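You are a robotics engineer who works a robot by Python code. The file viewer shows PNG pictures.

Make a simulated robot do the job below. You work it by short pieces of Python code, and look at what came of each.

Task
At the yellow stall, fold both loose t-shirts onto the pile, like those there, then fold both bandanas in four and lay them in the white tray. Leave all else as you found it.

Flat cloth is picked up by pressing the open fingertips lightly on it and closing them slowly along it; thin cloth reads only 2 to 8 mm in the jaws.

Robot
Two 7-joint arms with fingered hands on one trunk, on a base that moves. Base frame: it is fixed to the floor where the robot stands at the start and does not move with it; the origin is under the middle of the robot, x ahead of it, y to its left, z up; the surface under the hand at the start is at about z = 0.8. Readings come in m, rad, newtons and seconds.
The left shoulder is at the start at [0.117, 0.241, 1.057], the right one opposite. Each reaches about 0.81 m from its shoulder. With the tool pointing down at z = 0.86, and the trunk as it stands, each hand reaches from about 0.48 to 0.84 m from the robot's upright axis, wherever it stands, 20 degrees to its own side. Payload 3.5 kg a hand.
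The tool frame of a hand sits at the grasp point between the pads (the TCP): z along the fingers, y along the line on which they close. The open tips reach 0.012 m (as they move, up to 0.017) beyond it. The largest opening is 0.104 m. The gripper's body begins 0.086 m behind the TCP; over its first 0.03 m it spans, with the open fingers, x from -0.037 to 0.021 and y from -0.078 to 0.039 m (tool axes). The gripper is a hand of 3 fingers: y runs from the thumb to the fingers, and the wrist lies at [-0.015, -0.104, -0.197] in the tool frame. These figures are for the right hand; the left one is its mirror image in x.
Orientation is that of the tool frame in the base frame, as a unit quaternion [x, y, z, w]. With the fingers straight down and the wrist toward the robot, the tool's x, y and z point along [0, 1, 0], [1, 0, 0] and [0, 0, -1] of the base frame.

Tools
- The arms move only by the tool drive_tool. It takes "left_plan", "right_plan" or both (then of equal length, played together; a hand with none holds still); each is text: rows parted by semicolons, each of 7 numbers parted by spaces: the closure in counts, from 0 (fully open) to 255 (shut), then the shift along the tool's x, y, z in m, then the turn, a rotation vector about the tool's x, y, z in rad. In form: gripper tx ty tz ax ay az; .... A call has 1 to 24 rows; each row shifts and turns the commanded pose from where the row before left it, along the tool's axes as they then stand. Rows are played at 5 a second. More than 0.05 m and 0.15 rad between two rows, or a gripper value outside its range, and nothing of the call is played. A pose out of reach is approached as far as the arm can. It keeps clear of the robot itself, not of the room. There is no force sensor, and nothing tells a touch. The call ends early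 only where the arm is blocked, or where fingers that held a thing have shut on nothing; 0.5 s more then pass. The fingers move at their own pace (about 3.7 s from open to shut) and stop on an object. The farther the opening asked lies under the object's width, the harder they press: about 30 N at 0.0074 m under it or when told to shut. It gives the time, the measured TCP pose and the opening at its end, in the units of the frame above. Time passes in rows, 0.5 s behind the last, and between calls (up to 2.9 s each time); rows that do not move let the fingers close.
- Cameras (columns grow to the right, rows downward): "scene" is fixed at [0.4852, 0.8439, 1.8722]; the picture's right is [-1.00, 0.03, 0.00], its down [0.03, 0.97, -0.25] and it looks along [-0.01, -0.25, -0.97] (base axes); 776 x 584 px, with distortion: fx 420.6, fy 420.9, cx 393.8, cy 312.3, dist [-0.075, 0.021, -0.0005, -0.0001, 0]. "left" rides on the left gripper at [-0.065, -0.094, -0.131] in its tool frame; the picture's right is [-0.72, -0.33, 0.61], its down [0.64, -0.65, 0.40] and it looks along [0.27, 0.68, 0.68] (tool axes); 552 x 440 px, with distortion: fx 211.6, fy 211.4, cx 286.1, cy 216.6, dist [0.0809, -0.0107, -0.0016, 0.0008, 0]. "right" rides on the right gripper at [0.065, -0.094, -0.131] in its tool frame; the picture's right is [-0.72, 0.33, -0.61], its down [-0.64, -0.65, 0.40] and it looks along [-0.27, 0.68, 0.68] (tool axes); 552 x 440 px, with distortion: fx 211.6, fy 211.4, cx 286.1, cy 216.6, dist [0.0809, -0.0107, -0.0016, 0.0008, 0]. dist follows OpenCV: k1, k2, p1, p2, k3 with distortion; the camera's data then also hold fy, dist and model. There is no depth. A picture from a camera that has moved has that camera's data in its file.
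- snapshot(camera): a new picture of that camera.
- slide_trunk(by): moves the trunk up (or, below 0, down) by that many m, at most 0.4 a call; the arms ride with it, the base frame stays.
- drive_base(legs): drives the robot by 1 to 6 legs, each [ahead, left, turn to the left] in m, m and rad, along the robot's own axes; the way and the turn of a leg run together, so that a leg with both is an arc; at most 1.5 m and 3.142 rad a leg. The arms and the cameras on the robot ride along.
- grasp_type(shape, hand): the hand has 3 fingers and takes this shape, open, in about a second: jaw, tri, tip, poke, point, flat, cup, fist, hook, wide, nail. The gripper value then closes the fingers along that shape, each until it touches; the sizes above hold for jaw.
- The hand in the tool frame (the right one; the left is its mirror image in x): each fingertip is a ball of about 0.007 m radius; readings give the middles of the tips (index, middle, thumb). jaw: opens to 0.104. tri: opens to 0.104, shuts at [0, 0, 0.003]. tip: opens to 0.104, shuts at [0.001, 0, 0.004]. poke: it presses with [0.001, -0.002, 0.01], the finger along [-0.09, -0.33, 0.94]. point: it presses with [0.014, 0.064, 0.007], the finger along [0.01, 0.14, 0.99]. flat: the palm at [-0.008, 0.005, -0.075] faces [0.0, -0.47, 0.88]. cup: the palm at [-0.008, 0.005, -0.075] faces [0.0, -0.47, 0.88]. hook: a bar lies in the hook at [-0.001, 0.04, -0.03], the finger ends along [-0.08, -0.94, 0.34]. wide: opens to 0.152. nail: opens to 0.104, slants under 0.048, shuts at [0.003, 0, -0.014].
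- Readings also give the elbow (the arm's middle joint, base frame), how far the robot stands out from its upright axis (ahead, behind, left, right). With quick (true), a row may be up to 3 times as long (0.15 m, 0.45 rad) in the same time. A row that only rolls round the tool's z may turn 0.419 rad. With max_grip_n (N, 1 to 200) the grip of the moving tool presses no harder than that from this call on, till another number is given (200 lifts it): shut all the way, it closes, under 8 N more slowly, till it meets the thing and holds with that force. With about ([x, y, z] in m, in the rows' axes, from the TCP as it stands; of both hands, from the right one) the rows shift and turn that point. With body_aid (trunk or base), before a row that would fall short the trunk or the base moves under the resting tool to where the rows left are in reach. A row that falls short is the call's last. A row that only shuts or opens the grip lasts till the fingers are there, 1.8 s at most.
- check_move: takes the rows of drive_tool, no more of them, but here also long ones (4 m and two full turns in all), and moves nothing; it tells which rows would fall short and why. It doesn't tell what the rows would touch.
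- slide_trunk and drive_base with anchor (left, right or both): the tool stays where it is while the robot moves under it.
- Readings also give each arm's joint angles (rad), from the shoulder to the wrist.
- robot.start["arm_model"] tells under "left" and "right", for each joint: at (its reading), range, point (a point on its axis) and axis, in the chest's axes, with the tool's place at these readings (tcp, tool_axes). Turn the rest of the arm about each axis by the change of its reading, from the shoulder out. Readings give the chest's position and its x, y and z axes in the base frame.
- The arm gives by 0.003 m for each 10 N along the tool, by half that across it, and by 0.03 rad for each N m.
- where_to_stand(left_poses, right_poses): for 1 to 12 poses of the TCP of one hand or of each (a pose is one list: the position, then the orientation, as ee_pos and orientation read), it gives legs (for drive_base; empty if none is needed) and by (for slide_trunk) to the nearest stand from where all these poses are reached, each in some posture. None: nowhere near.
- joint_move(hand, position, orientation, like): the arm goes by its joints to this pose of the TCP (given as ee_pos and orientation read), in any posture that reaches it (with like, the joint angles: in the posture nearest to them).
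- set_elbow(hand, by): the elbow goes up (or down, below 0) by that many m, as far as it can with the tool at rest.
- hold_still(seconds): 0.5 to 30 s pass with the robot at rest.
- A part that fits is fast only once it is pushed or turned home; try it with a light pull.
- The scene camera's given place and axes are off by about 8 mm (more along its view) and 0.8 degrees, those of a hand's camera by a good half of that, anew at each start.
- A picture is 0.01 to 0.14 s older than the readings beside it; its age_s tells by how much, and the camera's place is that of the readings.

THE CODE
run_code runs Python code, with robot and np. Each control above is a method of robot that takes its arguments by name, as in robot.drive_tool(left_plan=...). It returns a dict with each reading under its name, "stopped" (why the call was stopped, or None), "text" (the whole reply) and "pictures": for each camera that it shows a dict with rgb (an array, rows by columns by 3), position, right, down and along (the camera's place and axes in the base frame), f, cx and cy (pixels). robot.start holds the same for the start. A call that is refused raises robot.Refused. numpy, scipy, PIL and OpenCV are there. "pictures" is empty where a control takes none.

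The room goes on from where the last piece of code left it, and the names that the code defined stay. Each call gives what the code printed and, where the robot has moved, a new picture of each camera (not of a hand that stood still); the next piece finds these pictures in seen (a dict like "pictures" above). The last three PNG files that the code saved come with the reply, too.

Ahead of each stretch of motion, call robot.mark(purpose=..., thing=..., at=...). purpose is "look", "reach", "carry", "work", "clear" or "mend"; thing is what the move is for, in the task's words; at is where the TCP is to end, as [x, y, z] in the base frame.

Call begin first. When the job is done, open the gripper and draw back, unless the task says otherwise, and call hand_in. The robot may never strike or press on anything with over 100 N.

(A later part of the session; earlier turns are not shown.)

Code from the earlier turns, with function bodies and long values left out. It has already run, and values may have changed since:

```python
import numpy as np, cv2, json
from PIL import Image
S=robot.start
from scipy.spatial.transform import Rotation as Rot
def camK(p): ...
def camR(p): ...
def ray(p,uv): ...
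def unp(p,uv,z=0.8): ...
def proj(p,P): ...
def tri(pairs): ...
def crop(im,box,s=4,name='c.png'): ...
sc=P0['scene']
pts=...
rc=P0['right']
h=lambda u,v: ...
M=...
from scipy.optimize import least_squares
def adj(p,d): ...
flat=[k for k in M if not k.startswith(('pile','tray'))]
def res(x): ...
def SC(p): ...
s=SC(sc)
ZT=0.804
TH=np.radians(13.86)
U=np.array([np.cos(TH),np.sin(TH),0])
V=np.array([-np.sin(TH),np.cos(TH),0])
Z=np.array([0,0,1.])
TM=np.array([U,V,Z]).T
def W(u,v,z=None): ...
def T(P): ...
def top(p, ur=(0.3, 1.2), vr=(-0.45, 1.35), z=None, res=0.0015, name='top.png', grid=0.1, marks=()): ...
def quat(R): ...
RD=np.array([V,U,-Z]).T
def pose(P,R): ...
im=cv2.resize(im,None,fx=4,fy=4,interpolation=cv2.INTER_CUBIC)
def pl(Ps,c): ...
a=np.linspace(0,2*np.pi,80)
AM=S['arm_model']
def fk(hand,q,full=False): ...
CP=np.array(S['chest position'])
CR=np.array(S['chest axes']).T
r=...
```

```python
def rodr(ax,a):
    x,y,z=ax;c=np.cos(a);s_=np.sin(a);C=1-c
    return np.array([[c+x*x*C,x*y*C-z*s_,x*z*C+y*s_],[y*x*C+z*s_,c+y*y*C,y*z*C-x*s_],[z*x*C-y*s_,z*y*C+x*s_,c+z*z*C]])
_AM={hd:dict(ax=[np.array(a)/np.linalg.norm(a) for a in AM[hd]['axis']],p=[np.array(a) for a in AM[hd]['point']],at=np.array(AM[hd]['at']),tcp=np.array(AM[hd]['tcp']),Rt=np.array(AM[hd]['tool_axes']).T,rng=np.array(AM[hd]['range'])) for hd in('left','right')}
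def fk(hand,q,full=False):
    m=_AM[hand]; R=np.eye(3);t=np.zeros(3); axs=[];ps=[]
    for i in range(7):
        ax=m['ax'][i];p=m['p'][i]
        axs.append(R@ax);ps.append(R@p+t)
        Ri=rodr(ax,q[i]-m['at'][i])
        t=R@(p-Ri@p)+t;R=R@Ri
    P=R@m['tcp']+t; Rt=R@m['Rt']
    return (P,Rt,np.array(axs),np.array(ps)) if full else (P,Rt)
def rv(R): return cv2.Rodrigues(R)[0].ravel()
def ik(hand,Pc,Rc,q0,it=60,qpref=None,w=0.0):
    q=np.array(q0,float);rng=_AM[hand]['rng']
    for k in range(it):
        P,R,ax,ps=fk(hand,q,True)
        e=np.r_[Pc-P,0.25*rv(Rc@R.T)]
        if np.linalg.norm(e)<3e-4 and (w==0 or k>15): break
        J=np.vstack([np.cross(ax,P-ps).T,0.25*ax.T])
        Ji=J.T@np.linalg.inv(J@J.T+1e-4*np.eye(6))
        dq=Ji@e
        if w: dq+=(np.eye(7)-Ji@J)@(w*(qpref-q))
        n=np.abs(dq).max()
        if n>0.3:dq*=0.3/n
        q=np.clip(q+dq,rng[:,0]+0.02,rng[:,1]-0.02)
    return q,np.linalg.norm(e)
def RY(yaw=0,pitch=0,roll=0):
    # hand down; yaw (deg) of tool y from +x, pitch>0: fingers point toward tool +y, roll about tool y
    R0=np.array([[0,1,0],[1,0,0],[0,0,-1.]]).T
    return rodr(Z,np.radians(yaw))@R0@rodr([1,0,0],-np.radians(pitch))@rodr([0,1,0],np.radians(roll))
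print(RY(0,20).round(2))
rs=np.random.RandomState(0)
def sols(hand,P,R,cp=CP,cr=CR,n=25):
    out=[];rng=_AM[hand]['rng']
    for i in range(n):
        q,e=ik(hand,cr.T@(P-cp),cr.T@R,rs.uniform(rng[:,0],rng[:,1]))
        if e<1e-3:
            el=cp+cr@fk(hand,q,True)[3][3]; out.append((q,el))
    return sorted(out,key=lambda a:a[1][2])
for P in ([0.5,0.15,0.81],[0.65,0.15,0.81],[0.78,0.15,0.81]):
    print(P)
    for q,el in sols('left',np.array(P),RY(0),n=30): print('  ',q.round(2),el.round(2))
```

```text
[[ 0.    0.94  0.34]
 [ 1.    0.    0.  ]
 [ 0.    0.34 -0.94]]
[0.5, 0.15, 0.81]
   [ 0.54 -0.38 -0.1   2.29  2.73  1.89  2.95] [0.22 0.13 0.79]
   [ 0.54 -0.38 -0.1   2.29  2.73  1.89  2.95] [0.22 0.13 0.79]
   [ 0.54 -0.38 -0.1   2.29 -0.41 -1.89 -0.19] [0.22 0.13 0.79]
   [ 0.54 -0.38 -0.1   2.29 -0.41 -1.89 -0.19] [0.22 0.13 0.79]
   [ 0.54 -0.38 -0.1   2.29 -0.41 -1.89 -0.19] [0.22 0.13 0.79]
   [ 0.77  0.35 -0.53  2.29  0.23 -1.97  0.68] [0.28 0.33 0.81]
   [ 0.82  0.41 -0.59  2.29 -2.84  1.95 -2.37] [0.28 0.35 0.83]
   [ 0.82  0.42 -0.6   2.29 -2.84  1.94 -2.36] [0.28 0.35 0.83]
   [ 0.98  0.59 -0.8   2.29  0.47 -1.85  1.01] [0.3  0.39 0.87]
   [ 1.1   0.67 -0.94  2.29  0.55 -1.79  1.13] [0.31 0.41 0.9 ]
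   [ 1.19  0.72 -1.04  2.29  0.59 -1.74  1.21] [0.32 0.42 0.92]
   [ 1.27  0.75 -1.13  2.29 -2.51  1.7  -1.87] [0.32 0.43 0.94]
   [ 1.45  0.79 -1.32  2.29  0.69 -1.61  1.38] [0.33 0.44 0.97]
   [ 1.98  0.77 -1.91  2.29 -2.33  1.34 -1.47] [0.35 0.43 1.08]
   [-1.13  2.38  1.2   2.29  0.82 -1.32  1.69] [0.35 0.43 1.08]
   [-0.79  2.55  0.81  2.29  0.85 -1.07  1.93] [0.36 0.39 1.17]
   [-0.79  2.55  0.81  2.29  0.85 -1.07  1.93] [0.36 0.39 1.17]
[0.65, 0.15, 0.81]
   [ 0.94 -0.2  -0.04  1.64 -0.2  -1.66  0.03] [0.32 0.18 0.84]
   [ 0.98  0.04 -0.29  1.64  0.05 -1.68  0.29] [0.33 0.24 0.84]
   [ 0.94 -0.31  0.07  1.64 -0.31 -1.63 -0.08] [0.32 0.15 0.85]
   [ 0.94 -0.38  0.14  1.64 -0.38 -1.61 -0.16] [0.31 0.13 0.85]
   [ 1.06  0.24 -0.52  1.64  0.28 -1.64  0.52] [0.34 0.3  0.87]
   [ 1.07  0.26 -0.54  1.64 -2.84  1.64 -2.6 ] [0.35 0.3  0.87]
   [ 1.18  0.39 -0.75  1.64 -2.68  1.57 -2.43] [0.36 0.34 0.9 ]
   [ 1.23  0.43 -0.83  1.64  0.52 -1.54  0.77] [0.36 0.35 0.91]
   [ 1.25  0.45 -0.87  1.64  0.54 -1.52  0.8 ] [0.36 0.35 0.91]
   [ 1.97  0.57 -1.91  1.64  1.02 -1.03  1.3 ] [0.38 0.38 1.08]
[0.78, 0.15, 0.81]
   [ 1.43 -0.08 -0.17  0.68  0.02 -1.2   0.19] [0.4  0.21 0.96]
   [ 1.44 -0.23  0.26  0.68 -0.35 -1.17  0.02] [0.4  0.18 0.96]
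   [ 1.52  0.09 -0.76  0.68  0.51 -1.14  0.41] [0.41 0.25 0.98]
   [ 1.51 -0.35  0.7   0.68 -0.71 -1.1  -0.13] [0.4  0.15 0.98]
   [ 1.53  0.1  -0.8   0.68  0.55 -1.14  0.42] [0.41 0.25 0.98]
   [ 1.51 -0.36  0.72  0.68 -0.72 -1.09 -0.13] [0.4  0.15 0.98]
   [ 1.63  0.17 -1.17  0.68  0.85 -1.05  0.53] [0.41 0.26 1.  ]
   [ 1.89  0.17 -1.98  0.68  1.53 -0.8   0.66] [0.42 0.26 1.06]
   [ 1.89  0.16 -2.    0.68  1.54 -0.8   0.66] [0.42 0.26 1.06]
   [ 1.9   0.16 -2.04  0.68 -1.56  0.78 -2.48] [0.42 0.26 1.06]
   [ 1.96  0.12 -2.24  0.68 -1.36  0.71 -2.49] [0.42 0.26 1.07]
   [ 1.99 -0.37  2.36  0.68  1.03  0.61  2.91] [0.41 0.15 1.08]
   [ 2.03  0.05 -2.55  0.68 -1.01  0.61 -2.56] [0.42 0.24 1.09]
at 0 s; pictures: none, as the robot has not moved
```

```python
ST={'r':S}; CMD={}
def upd(r):
    if r and 'left_ee_pos' in r or (r and 'right_ee_pos' in r):
        d=dict(ST['r']); d.update(r); ST['r']=d
    return r
def meas(hd):
    r=ST['r']; return np.array(r[hd+'_ee_pos'],float),Rot.from_quat(r[hd+'_orientation']).as_matrix()
def sync(*hds):
    for hd in (hds or ('left','right')): CMD[hd]=meas(hd)
sync(); GR={'left':0,'right':0}
def show():
    r=ST['r']; b=r['robot x, y, heading']
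    print('t',r['t'],'stopped',r['stopped'],'base uv',T([b[0],b[1],0])[:2].round(3),'hdg',round(np.degrees(b[2]-TH),1),'chest',T(r['chest position']).round(3))
    for hd in('left','right'):
        P,R=meas(hd)
        print(hd,'uvz',T(P).round(4),'err',(T(P-CMD[hd][0])*1000).round(1),'rot',np.degrees(np.linalg.norm(rv(R@CMD[hd][1].T))).round(1),'w',r[hd+'_width'],'elbow',T(r[hd+'_elbow']).round(2),'q',np.round(r[hd+'_joint angles'],2),'tips',r[hd+'_fingertips'])
def legto(u,v,hdg=0):
    b=ST['r']['robot x, y, heading']; d=W(u,v)[:2]-np.array(b[:2]); th=TH+np.radians(hdg)-b[2]
    a=-(b[2]+th/2); k=np.sinc(th/2/np.pi)
    return [float((np.cos(a)*d[0]-np.sin(a)*d[1])/k),float((np.sin(a)*d[0]+np.cos(a)*d[1])/k),float(th)]
def RT(yaw=0,pitch=0,roll=0): return RY(yaw+np.degrees(TH),pitch,roll)
robot.mark(purpose='reach',thing='blue t-shirt',at=list(map(float,W(0.50,0.598,ZT+0.01))))
print(legto(0.0,0.44))
r=upd(robot.drive_base(legs=[legto(0.0,0.44)])); print(r['text']); sync(); show()
```

```text
[-0.053990062106225284, 0.4377110414442317, 0.24490263432641407]
t: 2.9
left_ee_pos: [0.1341, 0.9354, 0.9472]
left_orientation: [0.616, 0.787, 0.0, 0.0]
left_width: 0.1037
left_shape: jaw
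left_fingertips: [[-0.0067, 0.058, 0.0021], [0.011, 0.0588, 0.0036], [0.0002, -0.0588, 0.0024]]
left_joint angles: [-0.063, 1.033, 1.148, 2.381, 1.436, -1.845, 0.318]
left_elbow: [-0.148, 0.94, 0.928]
right_ee_pos: [0.3924, 0.6049, 1.0231]
right_orientation: [0.617, 0.787, 0.0, 0.0]
right_width: 0.1036
right_shape: jaw
right_fingertips: [[0.0054, 0.0577, 0.0025], [-0.0106, 0.0592, 0.0044], [-0.0002, -0.0596, 0.0029]]
right_joint angles: [2.213, 0.061, -1.433, 1.581, 1.293, -1.689, 1.485]
right_elbow: [0.335, 0.293, 1.169]
trunk travel left (down, up): [-0.156, 0.598]
robot x, y, heading: [-0.1061, 0.4207, 0.241]
stands out: [0.6, 0.24, 0.58, 0.3]
chest position: [-0.0119, 0.445, 1.0619]
chest axes: [[0.9346, 0.2306, -0.2709], [-0.2396, 0.9709, -0.0001], [0.263, 0.065, 0.9626]]
t 2.9 stopped None base uv [-0.002  0.434] hdg -0.1 chest [0.095 0.435 1.062]
left uvz [0.3543 0.876  0.9472] err [0. 0. 0.] rot 0.0 w 0.1037 elbow [0.08 0.95 0.93] q [-0.06  1.03  1.15  2.38  1.44 -1.84  0.32] tips [[-0.0067, 0.058, 0.0021], [0.011, 0.0588, 0.0036], [0.0002, -0.0588, 0.0024]]
right uvz [0.5259 0.4933 1.0231] err [0. 0. 0.] rot 0.0 w 0.1036 elbow [0.4  0.2  1.17] q [ 2.21  0.06 -1.43  1.58  1.29 -1.69  1.48] tips [[0.0054, 0.0577, 0.0025], [-0.0106, 0.0592, 0.0044], [-0.0002, -0.0596, 0.0029]]
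at 3 s; pictures: scene, right, left
```

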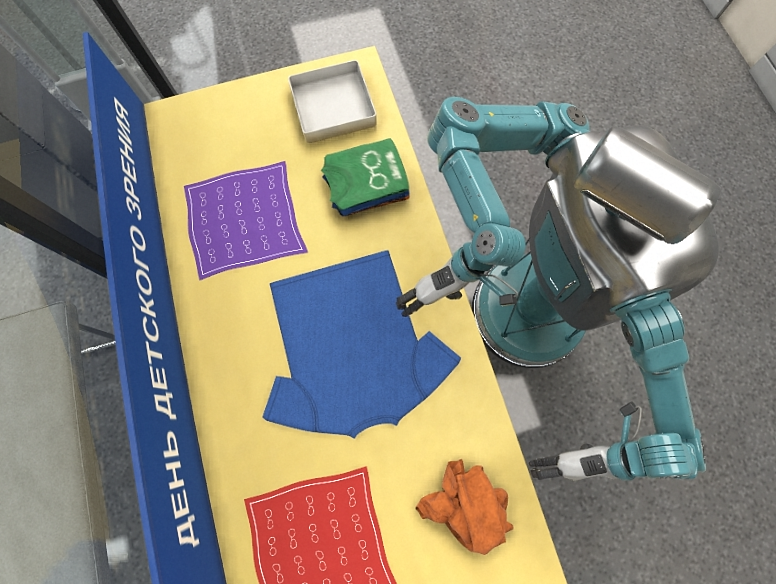

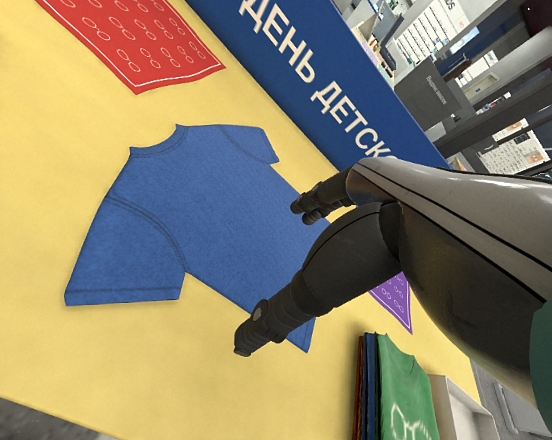

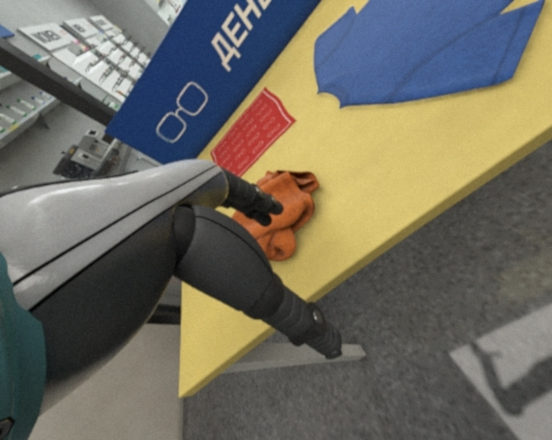

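```python
P1={k:dict(v) for k,v in seen.items()}; R1=ST['r']
def zoom(p,box,s_=4,name='c1.png',step=20,pts3=None):
    I=np.array(Image.fromarray(p['rgb']).crop(box).resize(((box[2]-box[0])*s_,(box[3]-box[1])*s_),Image.BICUBIC))
    if step:
        for x in range(-(-box[0]//step)*step,box[2],step):
            X=int((x-box[0]+0.5)*s_); cv2.line(I,(X,0),(X,8),(255,0,0),1); cv2.putText(I,str(x),(X+1,18),0,0.35,(255,0,0),1)
        for y in range(-(-box[1]//step)*step,box[3],step):
            Y=int((y-box[1]+0.5)*s_); cv2.line(I,(0,Y),(8,Y),(255,0,0),1); cv2.putText(I,str(y),(9,Y+4),0,0.35,(255,0,0),1)
    if pts3 is not None:
        for uv in proj(p,np.array(pts3).reshape(-1,3)):
            cv2.drawMarker(I,(int((uv[0]-box[0]+0.5)*s_),int((uv[1]-box[1]+0.5)*s_)),(255,0,255),cv2.MARKER_CROSS,9,1)
    Image.fromarray(I).save(name)
def tips(hd,r=None):
    r=r or ST['r']; P=np.array(r[hd+'_ee_pos']);R=Rot.from_quat(r[hd+'_orientation']).as_matrix()
    return P+np.array(r[hd+'_fingertips'])@R.T
zoom(P1['right'],(40,40,430,380),3,'c1.png',pts3=tips('right'))
zoom(P1['left'],(170,0,552,420),3,'c2.png',pts3=tips('left'))
zoom(SC(P1['scene']),(240,230,600,510),4,'c3.png',pts3=np.r_[tips('left'),tips('right')])
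```

```text
at 3 s; pictures: c1.png, c2.png, c3.png
```

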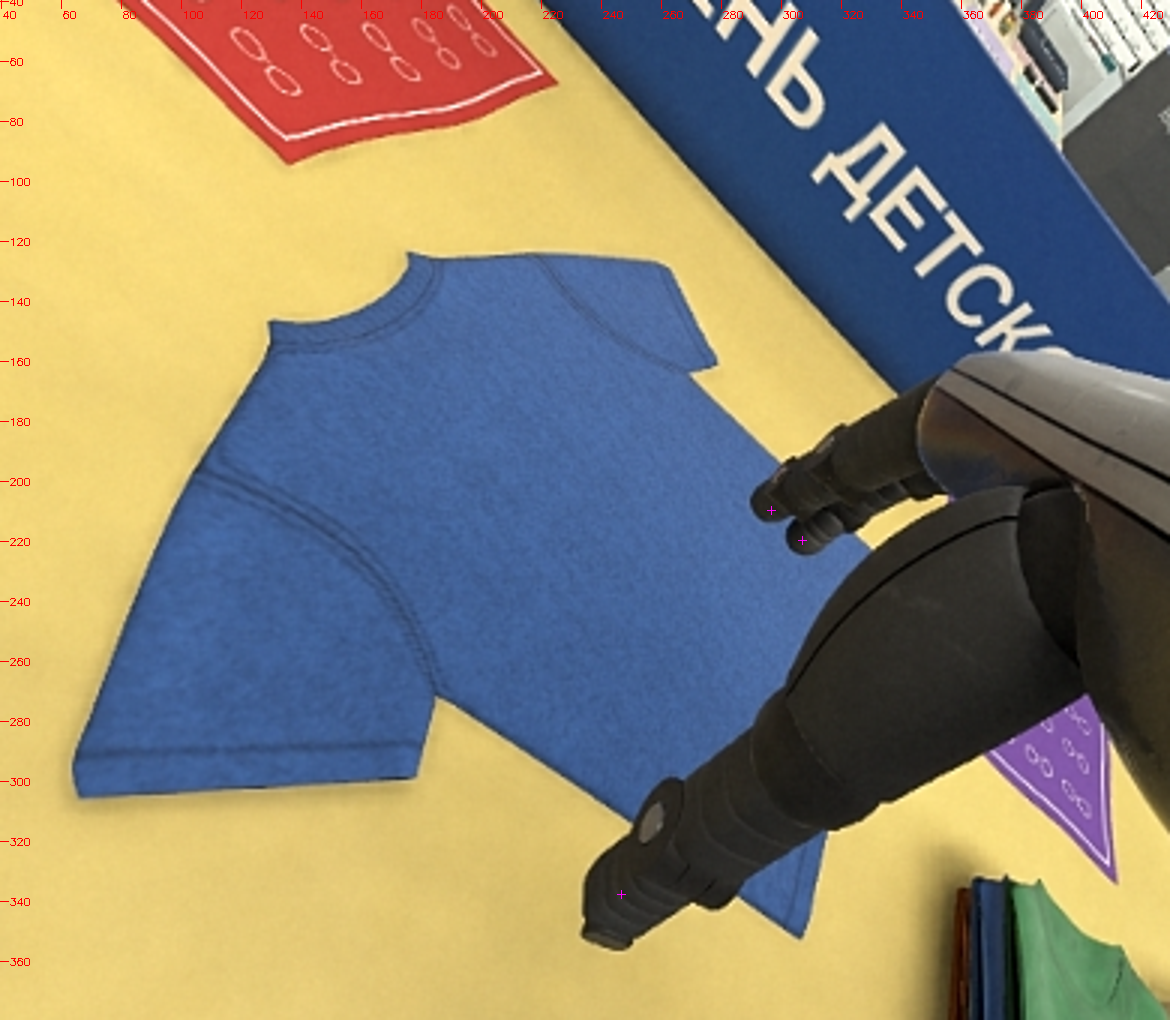

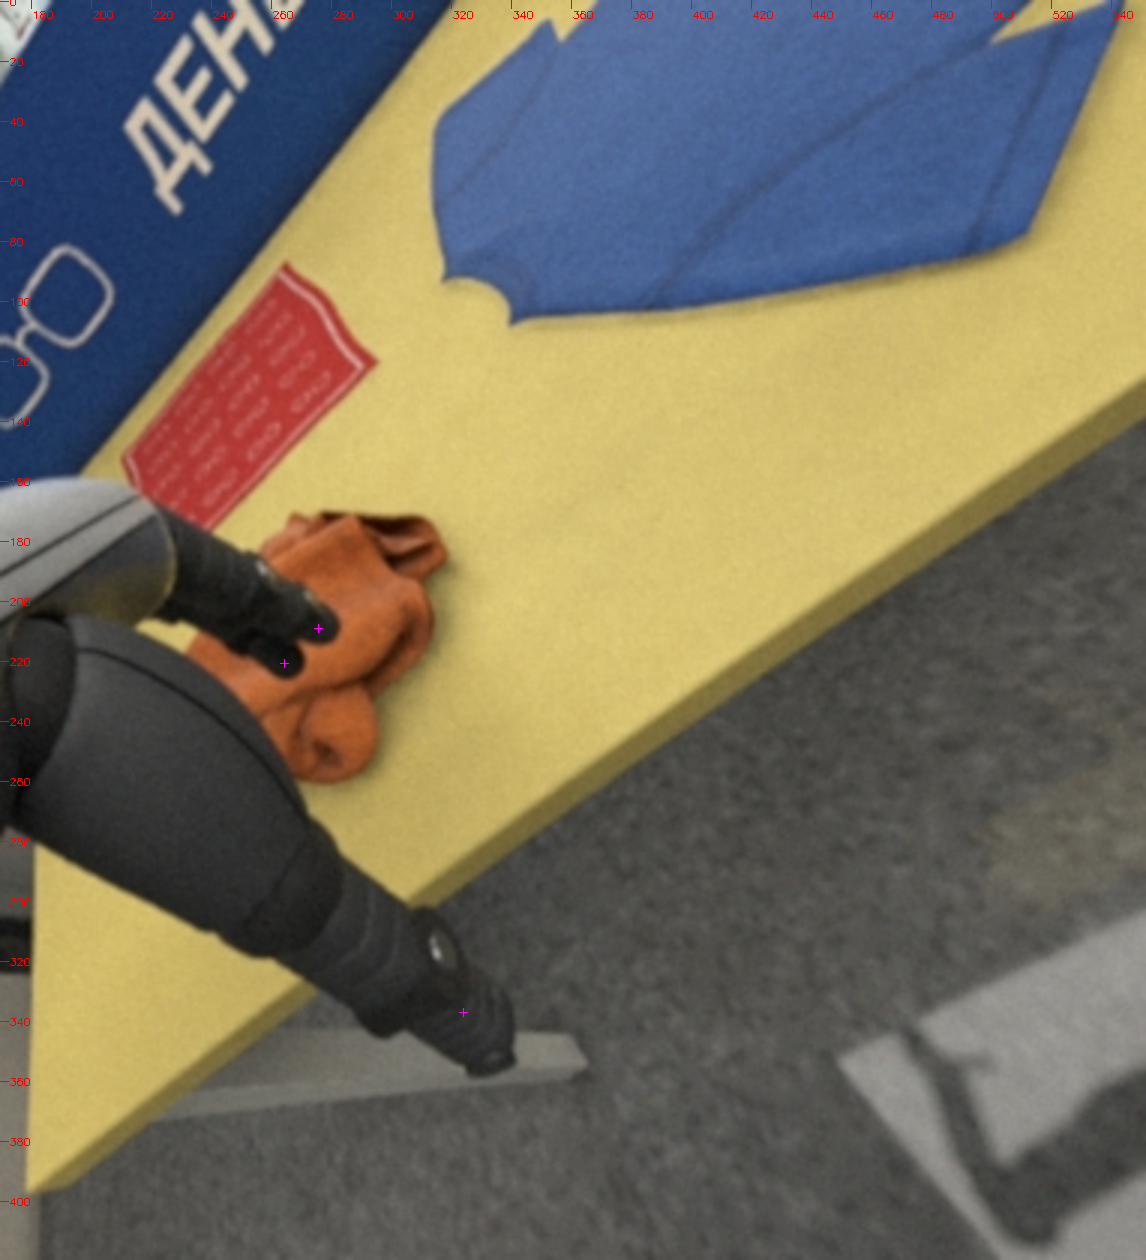

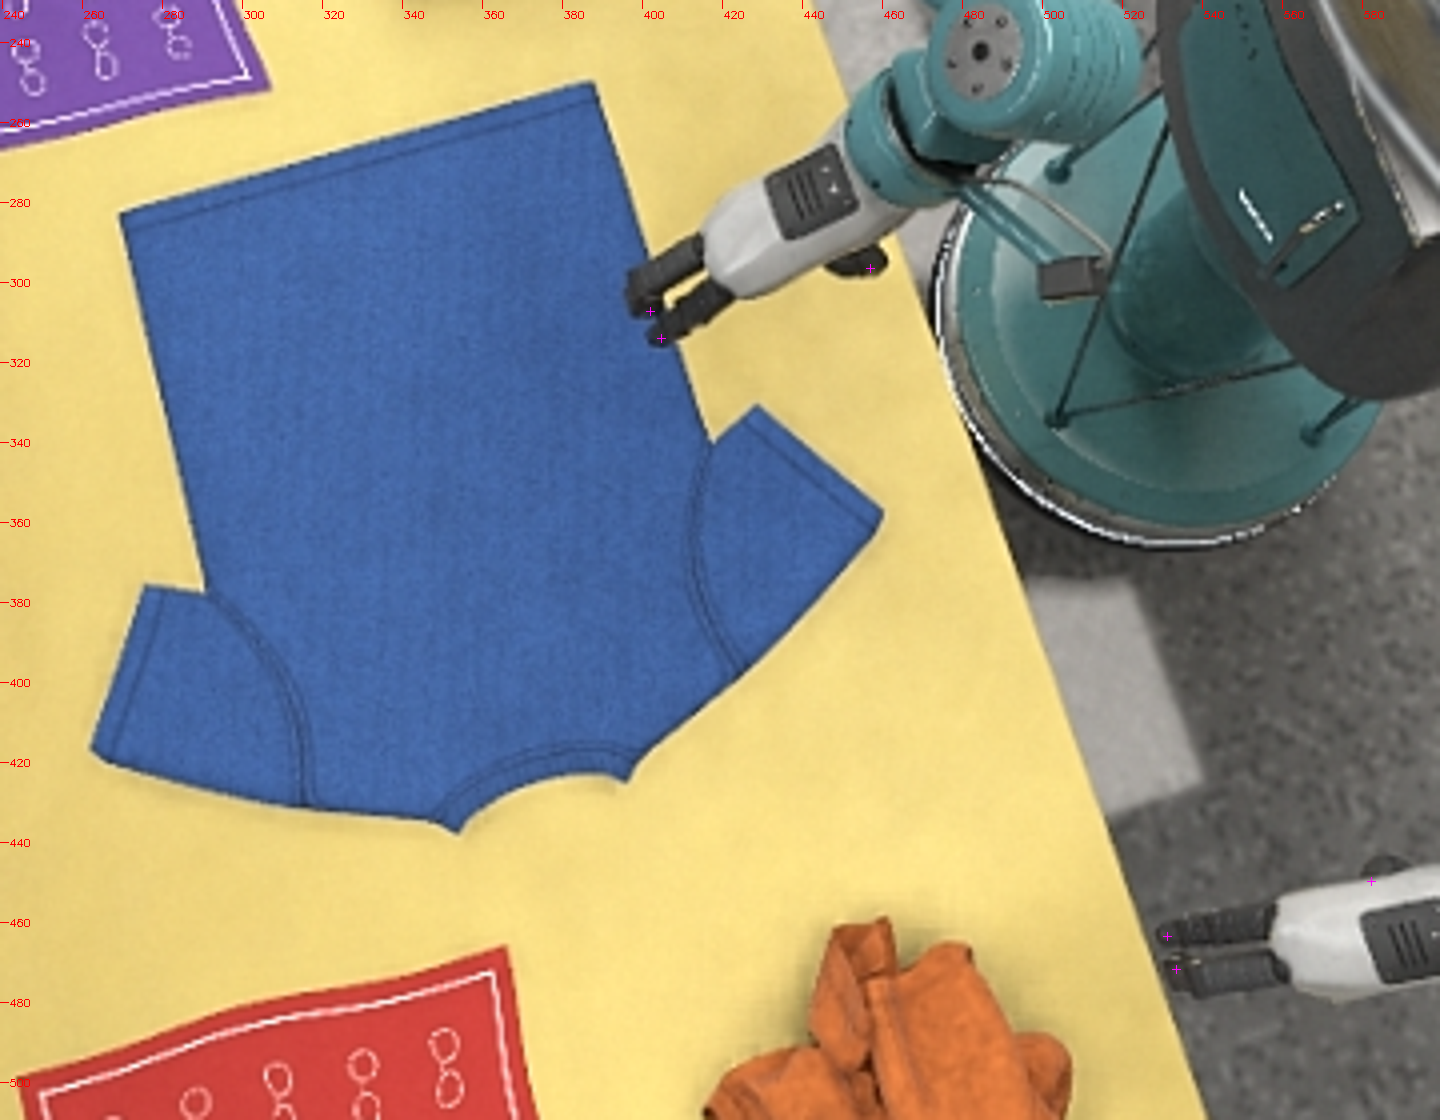

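```python
zp=lambda box,s_:(lambda x,y:(box[0]+x/s_-0.5,box[1]+y/s_-0.5))
a=zp((40,40),3);b=zp((170,0),3);c=zp((240,230),4)
OBS=[] # (name, cam kind, pic, tool R, uv)
def addobs(name,kind,p,r,uv): OBS.append((name,kind,p,None if kind=='scene' else Rot.from_quat(r[kind+'_orientation']).as_matrix(),np.array(uv)))
for k in flat:
    for p,uv in M[k]:
        kind='scene' if p is sc else 'right' if p is rc else 'left'
        if kind=='scene' and not k.startswith('pur'): continue
        addobs(k,kind,p,S,np.array(uv)-0.25*0)
for k,uv in dict(hemR=c(595,82),hemL=c(120,213),pitR=c(711,442),pitL=c(206,592),slR1=c(757,404),slR2=c(885,513),slL1=c(144,584),neckR=c(627,783),neckL=c(458,833),red2=c(507,946),red1=c(17,1076)).items(): addobs(k,'scene',sc,S,uv)
for k,uv in dict(hemR=a(803,939),pitR=a(436,696),slR1=a(416,777),slR2=a(78,798),neckR=a(270,320),neckL=a(408,251),slL1=a(718,365),pitL=a(689,373),red2=a(289,165),red1=a(559,83),pur2=a(1117,885)).items(): addobs(k,'right',P1['right'],R1,uv)
for k,uv in dict(neckR=b(511,326),neckL=b(442,282),slR2=b(1027,234),pitR=b(989,44),slL1=b(551,18),pitL=b(559,42),red2=b(380,362),red1=b(285,261)).items(): addobs(k,'left',P1['left'],R1,uv)
def adjh(p,Rt,d): return adj(p,np.r_[Rt@d[:3],Rt@d[3:]])
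def bundle():
    names=sorted({o[0] for o in OBS})
    def res(x):
        r=[]
        for n,kind,p,Rt,uv in OBS:
            i=names.index(n); X=np.r_[x[20+2*i:22+2*i],x[18] if n[:3] in('pur','red') else x[18]+x[19]]
            cam=adj(p,x[:6]) if kind=='scene' else adjh(p,Rt,x[6:12] if kind=='right' else x[12:18])
            r+=list((proj(cam,X)-uv)/0.7)
        r+=list(x[0:3]/0.006)+list(x[3:6]/0.009)+list(x[6:9]/0.002)+list(x[9:12]/0.005)+list(x[12:15]/0.002)+list(x[15:18]/0.005)+[(x[19]-0.002)/0.002]
        return np.array(r)
    x0=np.r_[np.zeros(18),0.8,0.002,np.concatenate([[unp(o[2],o[4],0.8)[:2] for o in OBS if o[0]==n][0] for n in names])]
    sol=least_squares(res,x0,loss='soft_l1'); x=sol.x
    print((x[:20]*1000).round(1),np.sqrt(np.mean(sol.fun**2)), np.sqrt(np.linalg.inv(sol.jac.T@sol.jac)[18,18]))
    return x,{n:T(np.r_[x[20+2*i:22+2*i],x[18]]) for i,n in enumerate(names)}
x,PT=bundle()
for k,v in PT.items(): print(k,v.round(4))
DSC=x[:6].copy(); DH={'right':x[6:12].copy(),'left':x[12:18].copy()}
def HC(hd,p=None,r=None):
    p=p or seen[hd]; r=r or ST['r']
    return adjh(p,Rot.from_quat(r[hd+'_orientation']).as_matrix(),DH[hd])
```

```text
[-3.700e+00 -8.000e-01  1.700e+00 -5.600e+00  2.400e+00 -1.100e+01
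 -1.200e+00 -6.000e-01  1.000e-01 -4.000e-01  1.600e+00 -3.500e+00
  1.700e+00  9.000e-01  1.000e-01 -5.000e-01  8.800e+00  3.100e+00
  8.046e+02  2.000e+00] 0.5433173417946641 0.0018147135483399543
hemL [0.8849 0.2644 0.8046]
hemR [0.554  0.2646 0.8046]
neckL [0.7716 0.7145 0.8046]
neckR [0.6643 0.7146 0.8046]
pitL [0.8871 0.529  0.8046]
pitR [0.5506 0.5274 0.8046]
pur1 [ 1.0689 -0.0999  0.8046]
pur2 [ 0.7668 -0.0933  0.8046]
pur3 [0.7667 0.2069 0.8046]
pur4 [1.0699 0.1997 0.8046]
red1 [1.0655 0.7799 0.8046]
red2 [0.7616 0.7858 0.8046]
slL1 [0.9246 0.5122 0.8046]
slR1 [0.5163 0.5111 0.8046]
slR2 [0.4585 0.6006 0.8046]
at 3 s; pictures: none, as the robot has not moved
```

```python
ZT=0.8046
def slerp(R0,R1,t): return R0@cv2.Rodrigues(rv(R0.T@R1)*t)[0]
def rows_from(hd,path,start=None):
    P,R=start or CMD[hd]; out=[]
    for Pn,Rn,g in path:
        t=R.T@(Pn-P); w=rv(R.T@Rn)
        out.append('%d %.5f %.5f %.5f %.5f %.5f %.5f'%(int(round(g)),*t,*w)); P,R=Pn,Rn
    return out
def ease(n,k=1.0):
    t=np.arange(1,n+1)/n; return (1-k)*t+k*(0.5-0.5*np.cos(np.pi*t))
def curve(keys,n,k=0.7,smooth=True):
    # keys: list of (P,R,g) from the start; path through them, by arc length
    Ps=np.array([a[0] for a in keys])
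    d=np.array([max(np.linalg.norm(Ps[i+1]-Ps[i]),0.3*np.linalg.norm(rv(keys[i][1].T@keys[i+1][1])),1e-4) for i in range(len(keys)-1)])
    s_=np.r_[0,np.cumsum(d)]/d.sum()
    from scipy.interpolate import PchipInterpolator
    f=PchipInterpolator(s_,T(Ps)) if smooth and len(keys)>2 else None
    out=[]
    for t in ease(n,k):
        i=min(np.searchsorted(s_,t,side='right')-1,len(keys)-2); a=(t-s_[i])/(s_[i+1]-s_[i])
        P=TM@f(t) if f is not None else Ps[i]*(1-a)+Ps[i+1]*a
        out.append((P,slerp(keys[i][1],keys[i+1][1],a),keys[i][2]*(1-a)+keys[i+1][2]*a))
    return out
def cur(hd): return (CMD[hd][0],CMD[hd][1],GR[hd])
def maxstep(hd,path):
    P,R=CMD[hd];m=0;a=0
    for Pn,Rn,g in path: m=max(m,np.linalg.norm(Pn-P));a=max(a,np.linalg.norm(rv(R.T@Rn)));P,R=Pn,Rn
    return m,a
def auto(vmax=0.04,amax=0.13,nmin=3,k=0.7,gfast=False,**keys):
    for n in range(nmin,120):
        ps={hd:curve([cur(hd)]+list(ks),n,k) for hd,ks in keys.items()}
        if all(maxstep(hd,p)[0]<=vmax and maxstep(hd,p)[1]<=amax for hd,p in ps.items()): break
    if gfast: ps={hd:[(P,R,p[-1][2]) for P,R,g in p] for hd,p in ps.items()}
    return ps
def chk(ps):
    kw={}
    for hd,p in ps.items():
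        if len(p)>24: p=[p[int(i)] for i in np.round(np.linspace(0,len(p)-1,24))]
        kw[hd+'_plan']='; '.join(rows_from(hd,p))
    t=robot.check_move(**kw)['text']
    return ' | '.join(l for l in t.split('\n') if 'fingertips' not in l)
LOG=[]
def play(ps,verbose=True,**kw):
    n=len(next(iter(ps.values()))); nch=-(-n//24); sz=-(-n//nch)
    for i in range(0,n,sz):
        a={hd+'_plan':'; '.join(rows_from(hd,p[i:i+sz])) for hd,p in ps.items()}
        r=upd(robot.drive_tool(**a,**kw))
        for hd,p in ps.items():
            e=p[i:i+sz][-1]; CMD[hd]=(e[0],e[1]); GR[hd]=int(round(e[2]))
        LOG.append(r['text'])
        extra=[k for k in r if k not in S]
        if extra: print({k:r[k] for k in extra})
        if r['stopped']:
            print('STOPPED',r['text']); break
    if verbose: show()
    return r
def chest():
    r=ST['r']; return np.array(r['chest position']),np.array(r['chest axes']).T
def simik(hd,path,q=None,cp=None):
    cp_,cr=chest(); cp=cp_ if cp is None else cp
    q=np.array(ST['r'][hd+'_joint angles']) if q is None else q; out=[]
    for P,R,g in path:
        q,e=ik(hd,cr.T@(P-cp),cr.T@R,q); out.append((q,e,T(cp+cr@fk(hd,q,True)[3][3])))
    return out
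G0=175
ps=auto(left=[(W(0.42,0.70,0.94),RT(),60),(W(0.495,0.598,ZT+0.035),RT(),G0)],right=[(W(0.57,0.31,0.92),RT(),60),(W(0.583,0.28,ZT+0.035),RT(),G0)])
print(len(ps['left']),chk(ps))
ps2={'left':ps['left']+[(W(0.63,0.598,ZT+0.14),RT(),G0),(W(0.78,0.598,ZT+0.02),RT(),G0)],'right':ps['right']+[(W(0.63,0.28,ZT+0.06),RT(),G0),(W(0.69,0.28,ZT+0.02),RT(),G0)]}
print(chk(ps2))
for hd in ps2:
    for q,e,el in simik(hd,ps2[hd]): print(hd,q.round(2),round(e,4),el.round(2))
```

```text
12 left hand would fall short: row 4, 5, 6, 7, 8, 9 (row 4: joint 4 at its end (1 is at the shoulder); short by 0.036 m and 0.0 rad; another posture of the arm reaches the last pose; with body_aid the robot looks for a place from which the rows are in reach)
left hand would fall short: row 4, 5, 6, 7, 8, 9, 10, 11, 12 (row 4: joint 4 at its end (1 is at the shoulder); short by 0.036 m and 0.0 rad; another posture of the arm reaches the last pose; with body_aid the robot looks for a place from which the rows are in reach)
left [-0.06  1.06  1.12  2.42  1.44 -1.83  0.38] 0.0 [0.09 0.95 0.93]
left [-0.05  1.11  1.06  2.47  1.44 -1.79  0.48] 0.0 [0.09 0.96 0.95]
left [-0.04  1.19  0.98  2.49  1.43 -1.73  0.63] 0.0094 [0.1  0.96 0.97]
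left [-0.04  1.34  0.87  2.49  1.41 -1.63  0.8 ] 0.0256 [0.12 0.97 1.  ]
left [-0.04  1.54  0.76  2.49  1.39 -1.48  1.  ] 0.0359 [0.14 0.98 1.06]
left [-0.09  1.79  0.71  2.49  1.37 -1.3   1.2 ] 0.0354 [0.16 0.97 1.13]
left [-0.19  2.01  0.72  2.49  1.32 -1.18  1.38] 0.0237 [0.2  0.94 1.18]
left [-0.31  2.18  0.75  2.49  1.23 -1.1   1.55] 0.0066 [0.24 0.91 1.2 ]
left [-0.44  2.31  0.76  2.46  1.13 -1.06  1.68] 0.0001 [0.27 0.89 1.21]
left [-0.55  2.4   0.78  2.41  1.04 -1.05  1.78] 0.0 [0.3  0.86 1.2 ]
left [-0.63  2.46  0.78  2.36  0.98 -1.04  1.83] 0.0 [0.32 0.85 1.19]
left [-0.67  2.49  0.79  2.32  0.95 -1.04  1.86] 0.0 [0.33 0.84 1.19]
left [-0.73  2.55  1.07  1.71  1.41 -1.05  1.18] 0.0021 [0.34 0.82 1.19]
left [-1.13  2.55  1.22  0.96  1.37 -0.85  0.82] 0.1906 [0.38 0.82 1.09]
right [ 2.21  0.1  -1.43  1.62  1.29 -1.69  1.48] 0.0 [0.4  0.19 1.17]
right [ 2.19  0.17 -1.44  1.68  1.29 -1.68  1.47] 0.0 [0.4  0.17 1.16]
right [ 2.17  0.26 -1.44  1.74  1.27 -1.66  1.45] 0.0 [0.4  0.15 1.16]
right [ 2.15  0.35 -1.46  1.81  1.25 -1.64  1.43] 0.0 [0.39 0.12 1.15]
right [ 2.11  0.45 -1.47  1.87  1.22 -1.6   1.4 ] 0.0 [0.39 0.09 1.13]
right [ 2.07  0.54 -1.5   1.92  1.19 -1.56  1.37] 0.0 [0.38 0.06 1.12]
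right [ 2.03  0.61 -1.52  1.95  1.14 -1.51  1.35] 0.0 [0.37 0.05 1.11]
right [ 1.99  0.66 -1.55  1.97  1.1  -1.46  1.33] 0.0 [0.37 0.03 1.09]
right [ 1.95  0.7  -1.58  1.97  1.04 -1.41  1.32] 0.0 [0.36 0.02 1.08]
right [ 1.9   0.72 -1.61  1.97  0.99 -1.37  1.32] 0.0 [0.36 0.02 1.07]
right [ 1.87  0.73 -1.63  1.97  0.95 -1.33  1.32] 0.0 [0.36 0.01 1.06]
right [ 1.85  0.74 -1.64  1.96  0.92 -1.31  1.33] 0.0003 [0.36 0.01 1.06]
right [ 1.89  0.66 -1.61  1.75  1.01 -1.27  1.18] 0.0 [0.37 0.03 1.07]
right [ 1.81  0.53 -1.63  1.42  1.   -1.11  1.05] 0.0002 [0.39 0.07 1.05]
at 3 s; pictures: scene
```

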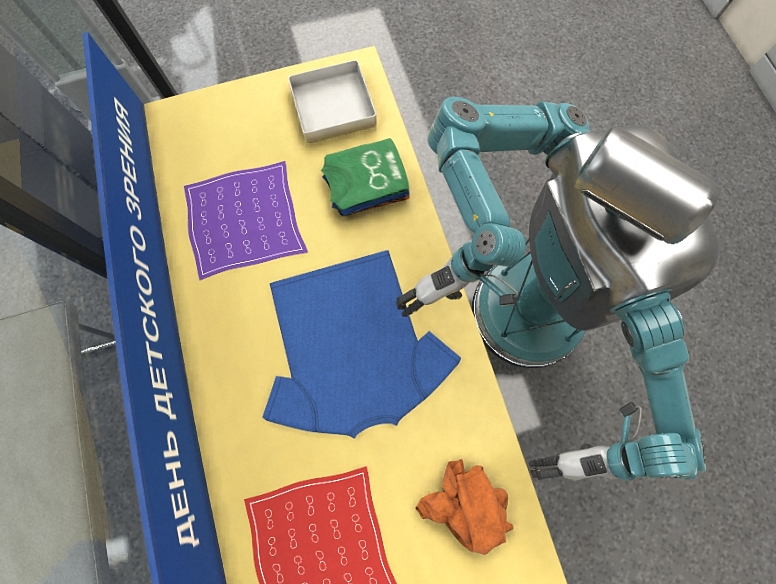

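```python
def ikw(hd,P,R,qp):
    cp,cr=chest(); return ik(hd,cr.T@(P-cp),cr.T@R,qp,it=80,qpref=np.array(qp),w=0.3)
def jpath(hd,q1,n=10):
    cp,cr=chest(); q0=np.array(ST['r'][hd+'_joint angles'])
    for t in np.linspace(0,1,n+1):
        P,R,ax,p=fk(hd,q0*(1-t)+q1*t,True); print(T(cp+cr@P).round(2),'z-axis',T(cr@R[:,2]).round(2),'elbow',T(cp+cr@p[3]).round(2))
Pt=W(0.50,0.70,0.93)
q1,e=ikw('left',Pt,RT(),[1.5,0.9,-1.2,2.3,0.8,-1.7,1.4]);print(q1.round(2),e)
jpath('left',q1)
```

```text
[ 1.61  1.15 -1.02  2.29  1.15 -1.58  1.04] 0.00014327048504267785
[0.35 0.88 0.95] z-axis [-0.  0. -1.] elbow [0.08 0.95 0.93]
[0.38 0.85 0.94] z-axis [ 0.01 -0.06 -1.  ] elbow [0.11 0.95 0.92]
[0.4  0.82 0.94] z-axis [ 0.01 -0.1  -0.99] elbow [0.14 0.95 0.92]
[0.43 0.79 0.94] z-axis [ 0.01 -0.12 -0.99] elbow [0.16 0.95 0.93]
[0.44 0.77 0.94] z-axis [ 0.   -0.14 -0.99] elbow [0.18 0.95 0.94]
[0.46 0.75 0.94] z-axis [-0.   -0.13 -0.99] elbow [0.2  0.94 0.95]
[0.47 0.73 0.94] z-axis [-0.01 -0.12 -0.99] elbow [0.22 0.94 0.96]
[0.48 0.71 0.94] z-axis [-0.01 -0.1  -1.  ] elbow [0.24 0.94 0.98]
[0.49 0.7  0.94] z-axis [-0.01 -0.07 -1.  ] elbow [0.25 0.94 1.  ]
[0.49 0.7  0.93] z-axis [-0.   -0.03 -1.  ] elbow [0.25 0.94 1.02]
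[0.5  0.7  0.93] z-axis [ 0.  0. -1.] elbow [0.26 0.94 1.04]
at 3 s; pictures: none, as the robot has not moved
```

```python
L=lambda a:list(map(float,a))
robot.mark(purpose='reach',thing='blue t-shirt, near sleeve and hem corner',at=L(W(0.497,0.598,ZT+0.03)))
r=upd(robot.joint_move(hand='left',position=L(Pt),orientation=L(quat(RT())),like=L(q1)))
CMD['left']=(Pt,RT()); show()
ps=auto(left=[(W(0.497,0.598,ZT+0.03),RT(),G0)],right=[(W(0.575,0.31,0.90),RT(),G0),(W(0.581,0.282,ZT+0.03),RT(),G0)],gfast=True)
c_=chk(ps);print(len(ps['left']),c_)
if 'short' not in c_: r=play(ps)
```

```text
t 6.5 stopped None base uv [-0.002  0.434] hdg -0.1 chest [0.095 0.435 1.062]
left uvz [0.4997 0.7004 0.9301] err [-0.3  0.4  0.1] rot 0.2 w 0.1037 elbow [0.26 0.94 1.03] q [ 1.55  1.14 -0.94  2.29  1.13 -1.61  1.03] tips [[-0.0067, 0.058, 0.0021], [0.011, 0.0588, 0.0036], [0.0002, -0.0588, 0.0024]]
right uvz [0.526  0.4936 1.0231] err [0.1 0.3 0. ] rot 0.0 w 0.1036 elbow [0.4  0.2  1.17] q [ 2.22  0.06 -1.43  1.58  1.29 -1.69  1.48] tips [[0.0054, 0.0577, 0.0025], [-0.0106, 0.0592, 0.0044], [-0.0002, -0.0596, 0.0029]]
11 every row is in reach
{"left joints allow a turn about the tool's z of": [4.189, -1.571], "right joints allow a turn about the tool's z of": [2.269, -2.967]}
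t 9.0 stopped None base uv [-0.002  0.434] hdg -0.1 chest [0.095 0.435 1.063]
left uvz [0.4973 0.5987 0.8346] err [0.3 0.7 0. ] rot 0.1 w 0.0315 elbow [0.32 0.88 0.97] q [ 1.41  0.82 -1.19  2.31  0.75 -1.66  1.31] tips [[-0.0059, 0.0223, 0.0041], [0.0108, 0.0233, 0.0038], [0.0001, -0.0242, 0.0034]]
right uvz [0.5806 0.2825 0.8344] err [-0.4  0.5 -0.2] rot 0.1 w 0.0331 elbow [0.36 0.01 1.05] q [ 1.83  0.73 -1.63  1.96  0.9  -1.32  1.34] tips [[0.0066, 0.0231, 0.0033], [-0.011, 0.0229, 0.0046], [-0.0002, -0.0253, 0.0032]]
at 9 s; pictures: scene, right, left
```

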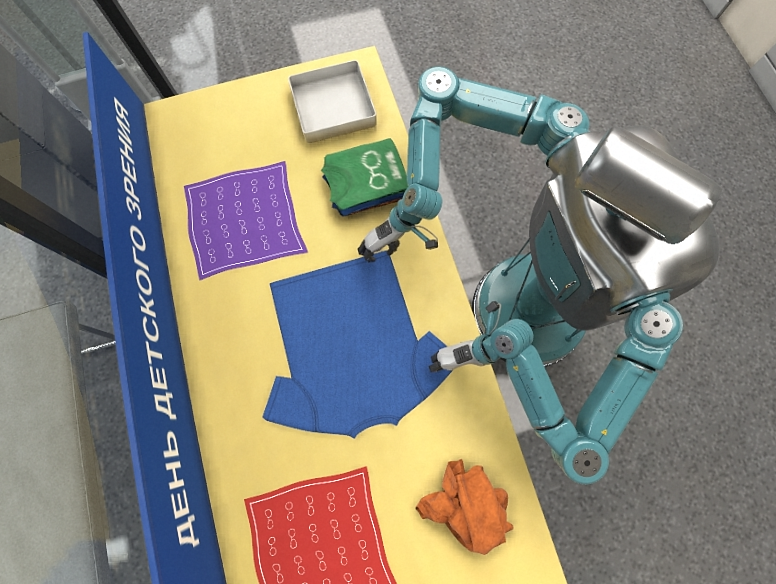

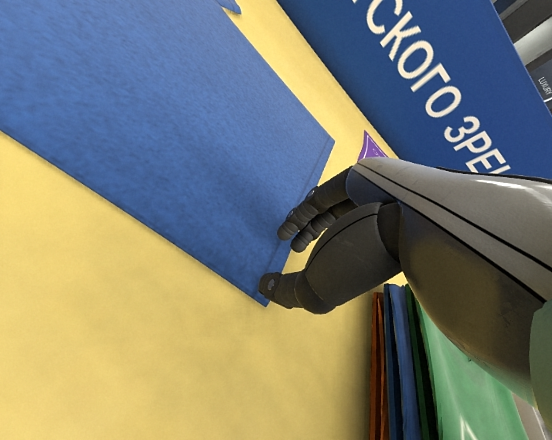

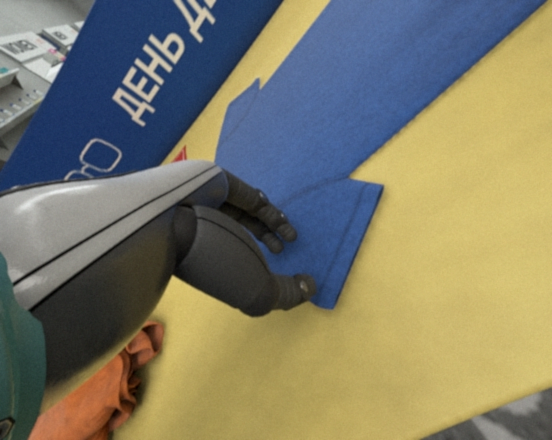

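```python
def foot(hd,z=None):
    t=tips(hd).copy(); t[:,2]=ZT+0.003 if z is None else z; return t
zoom(HC('right'),(200,150,400,340),5,'c1.png',pts3=np.r_[tips('right'),foot('right'),[TM@PT['hemR']]])
zoom(HC('left'),(220,150,420,340),5,'c2.png',pts3=np.r_[tips('left'),foot('left'),[TM@PT['slR2'],TM@PT['slR1']]])
```

```text
at 9 s; pictures: c1.png, c2.png
```

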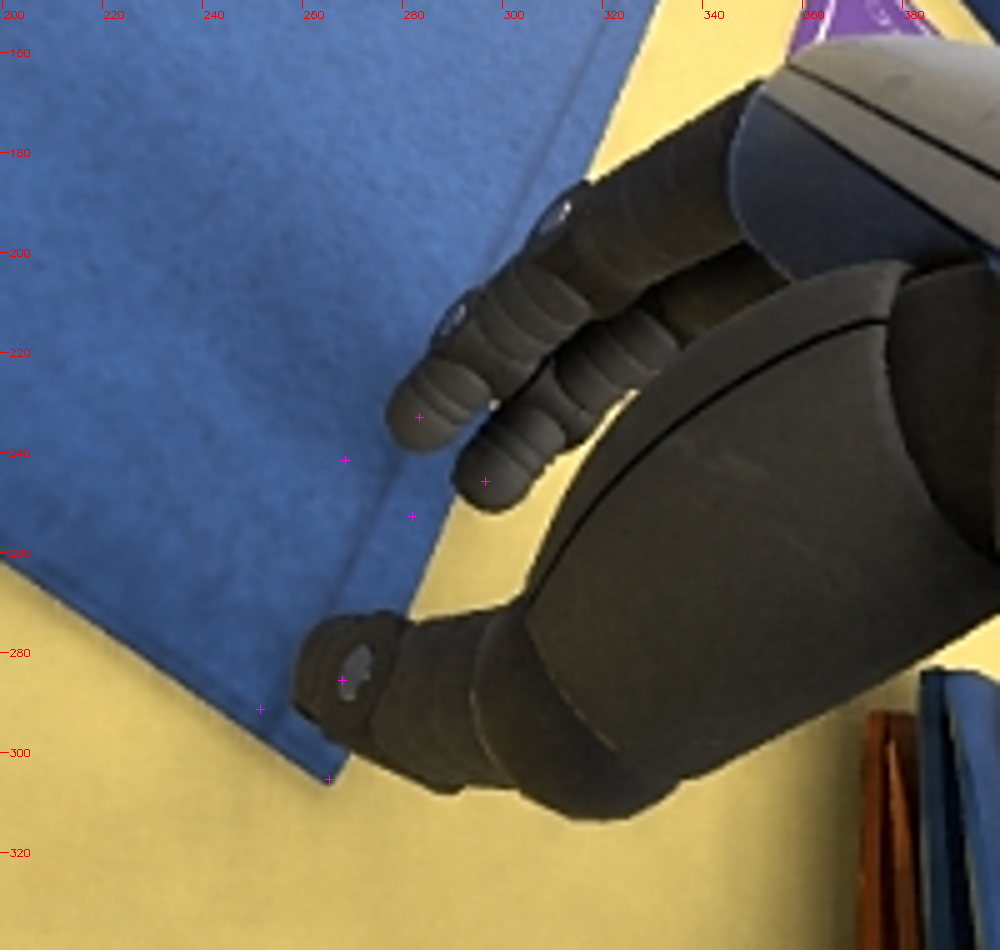

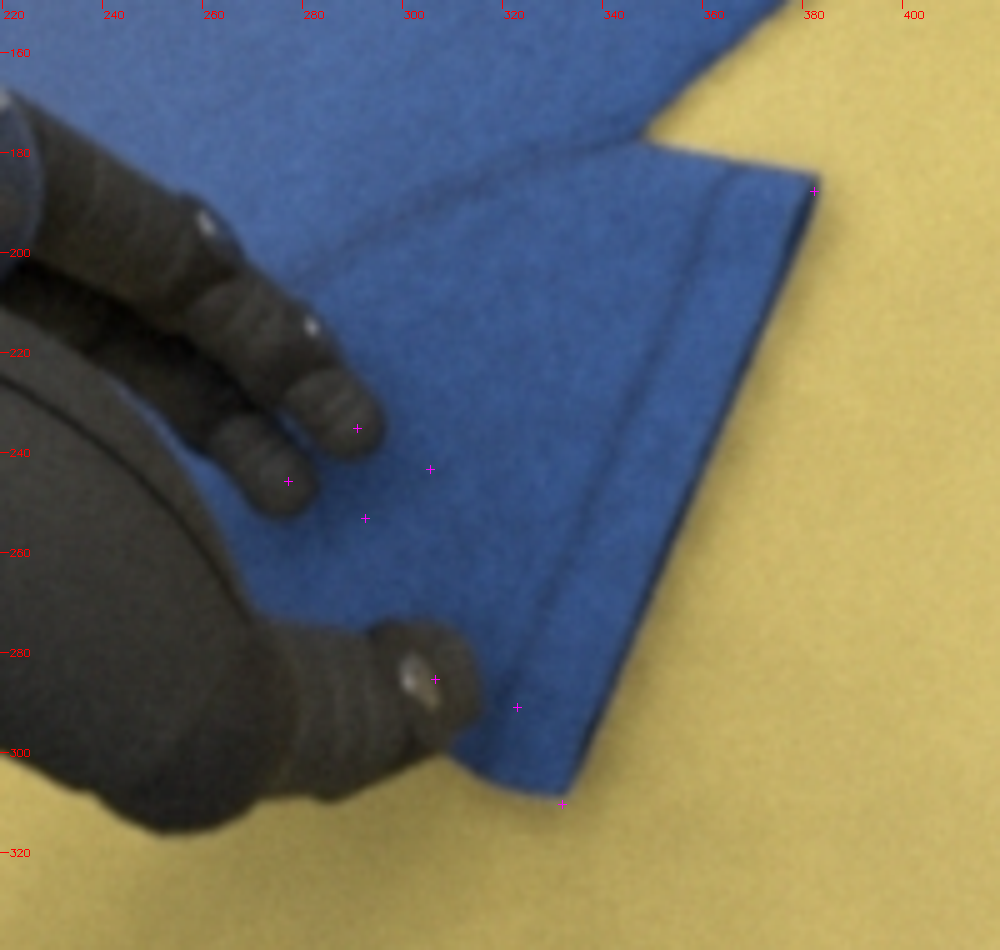

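```python
robot.mark(purpose='reach',thing='blue t-shirt, near sleeve and hem corner',at=L(W(0.495,0.598,ZT+0.011)))
ps=auto(left=[(W(0.494,0.598,ZT+0.012),RT(),G0)],right=[(W(0.582,0.283,ZT+0.012),RT(),G0)],vmax=0.01)
r=play(ps)
```

```text
{"left joints allow a turn about the tool's z of": [4.189, -1.571], "right joints allow a turn about the tool's z of": [2.269, -2.967]}
t 9.9 stopped None base uv [-0.002  0.434] hdg -0.1 chest [0.095 0.435 1.062]
left uvz [0.494  0.5984 0.8167] err [0.  0.4 0.1] rot 0.2 w 0.0315 elbow [0.32 0.88 0.96] q [ 1.37  0.83 -1.22  2.32  0.7  -1.64  1.32] tips [[-0.0059, 0.0223, 0.0041], [0.0108, 0.0233, 0.0038], [0.0001, -0.0242, 0.0034]]
right uvz [0.582  0.2835 0.816 ] err [-0.   0.5 -0.6] rot 0.2 w 0.0331 elbow [0.36 0.02 1.04] q [ 1.81  0.72 -1.67  1.95  0.87 -1.28  1.36] tips [[0.0066, 0.0231, 0.0033], [-0.011, 0.0229, 0.0046], [-0.0002, -0.0253, 0.0032]]
at 10 s; pictures: scene, right, left
```

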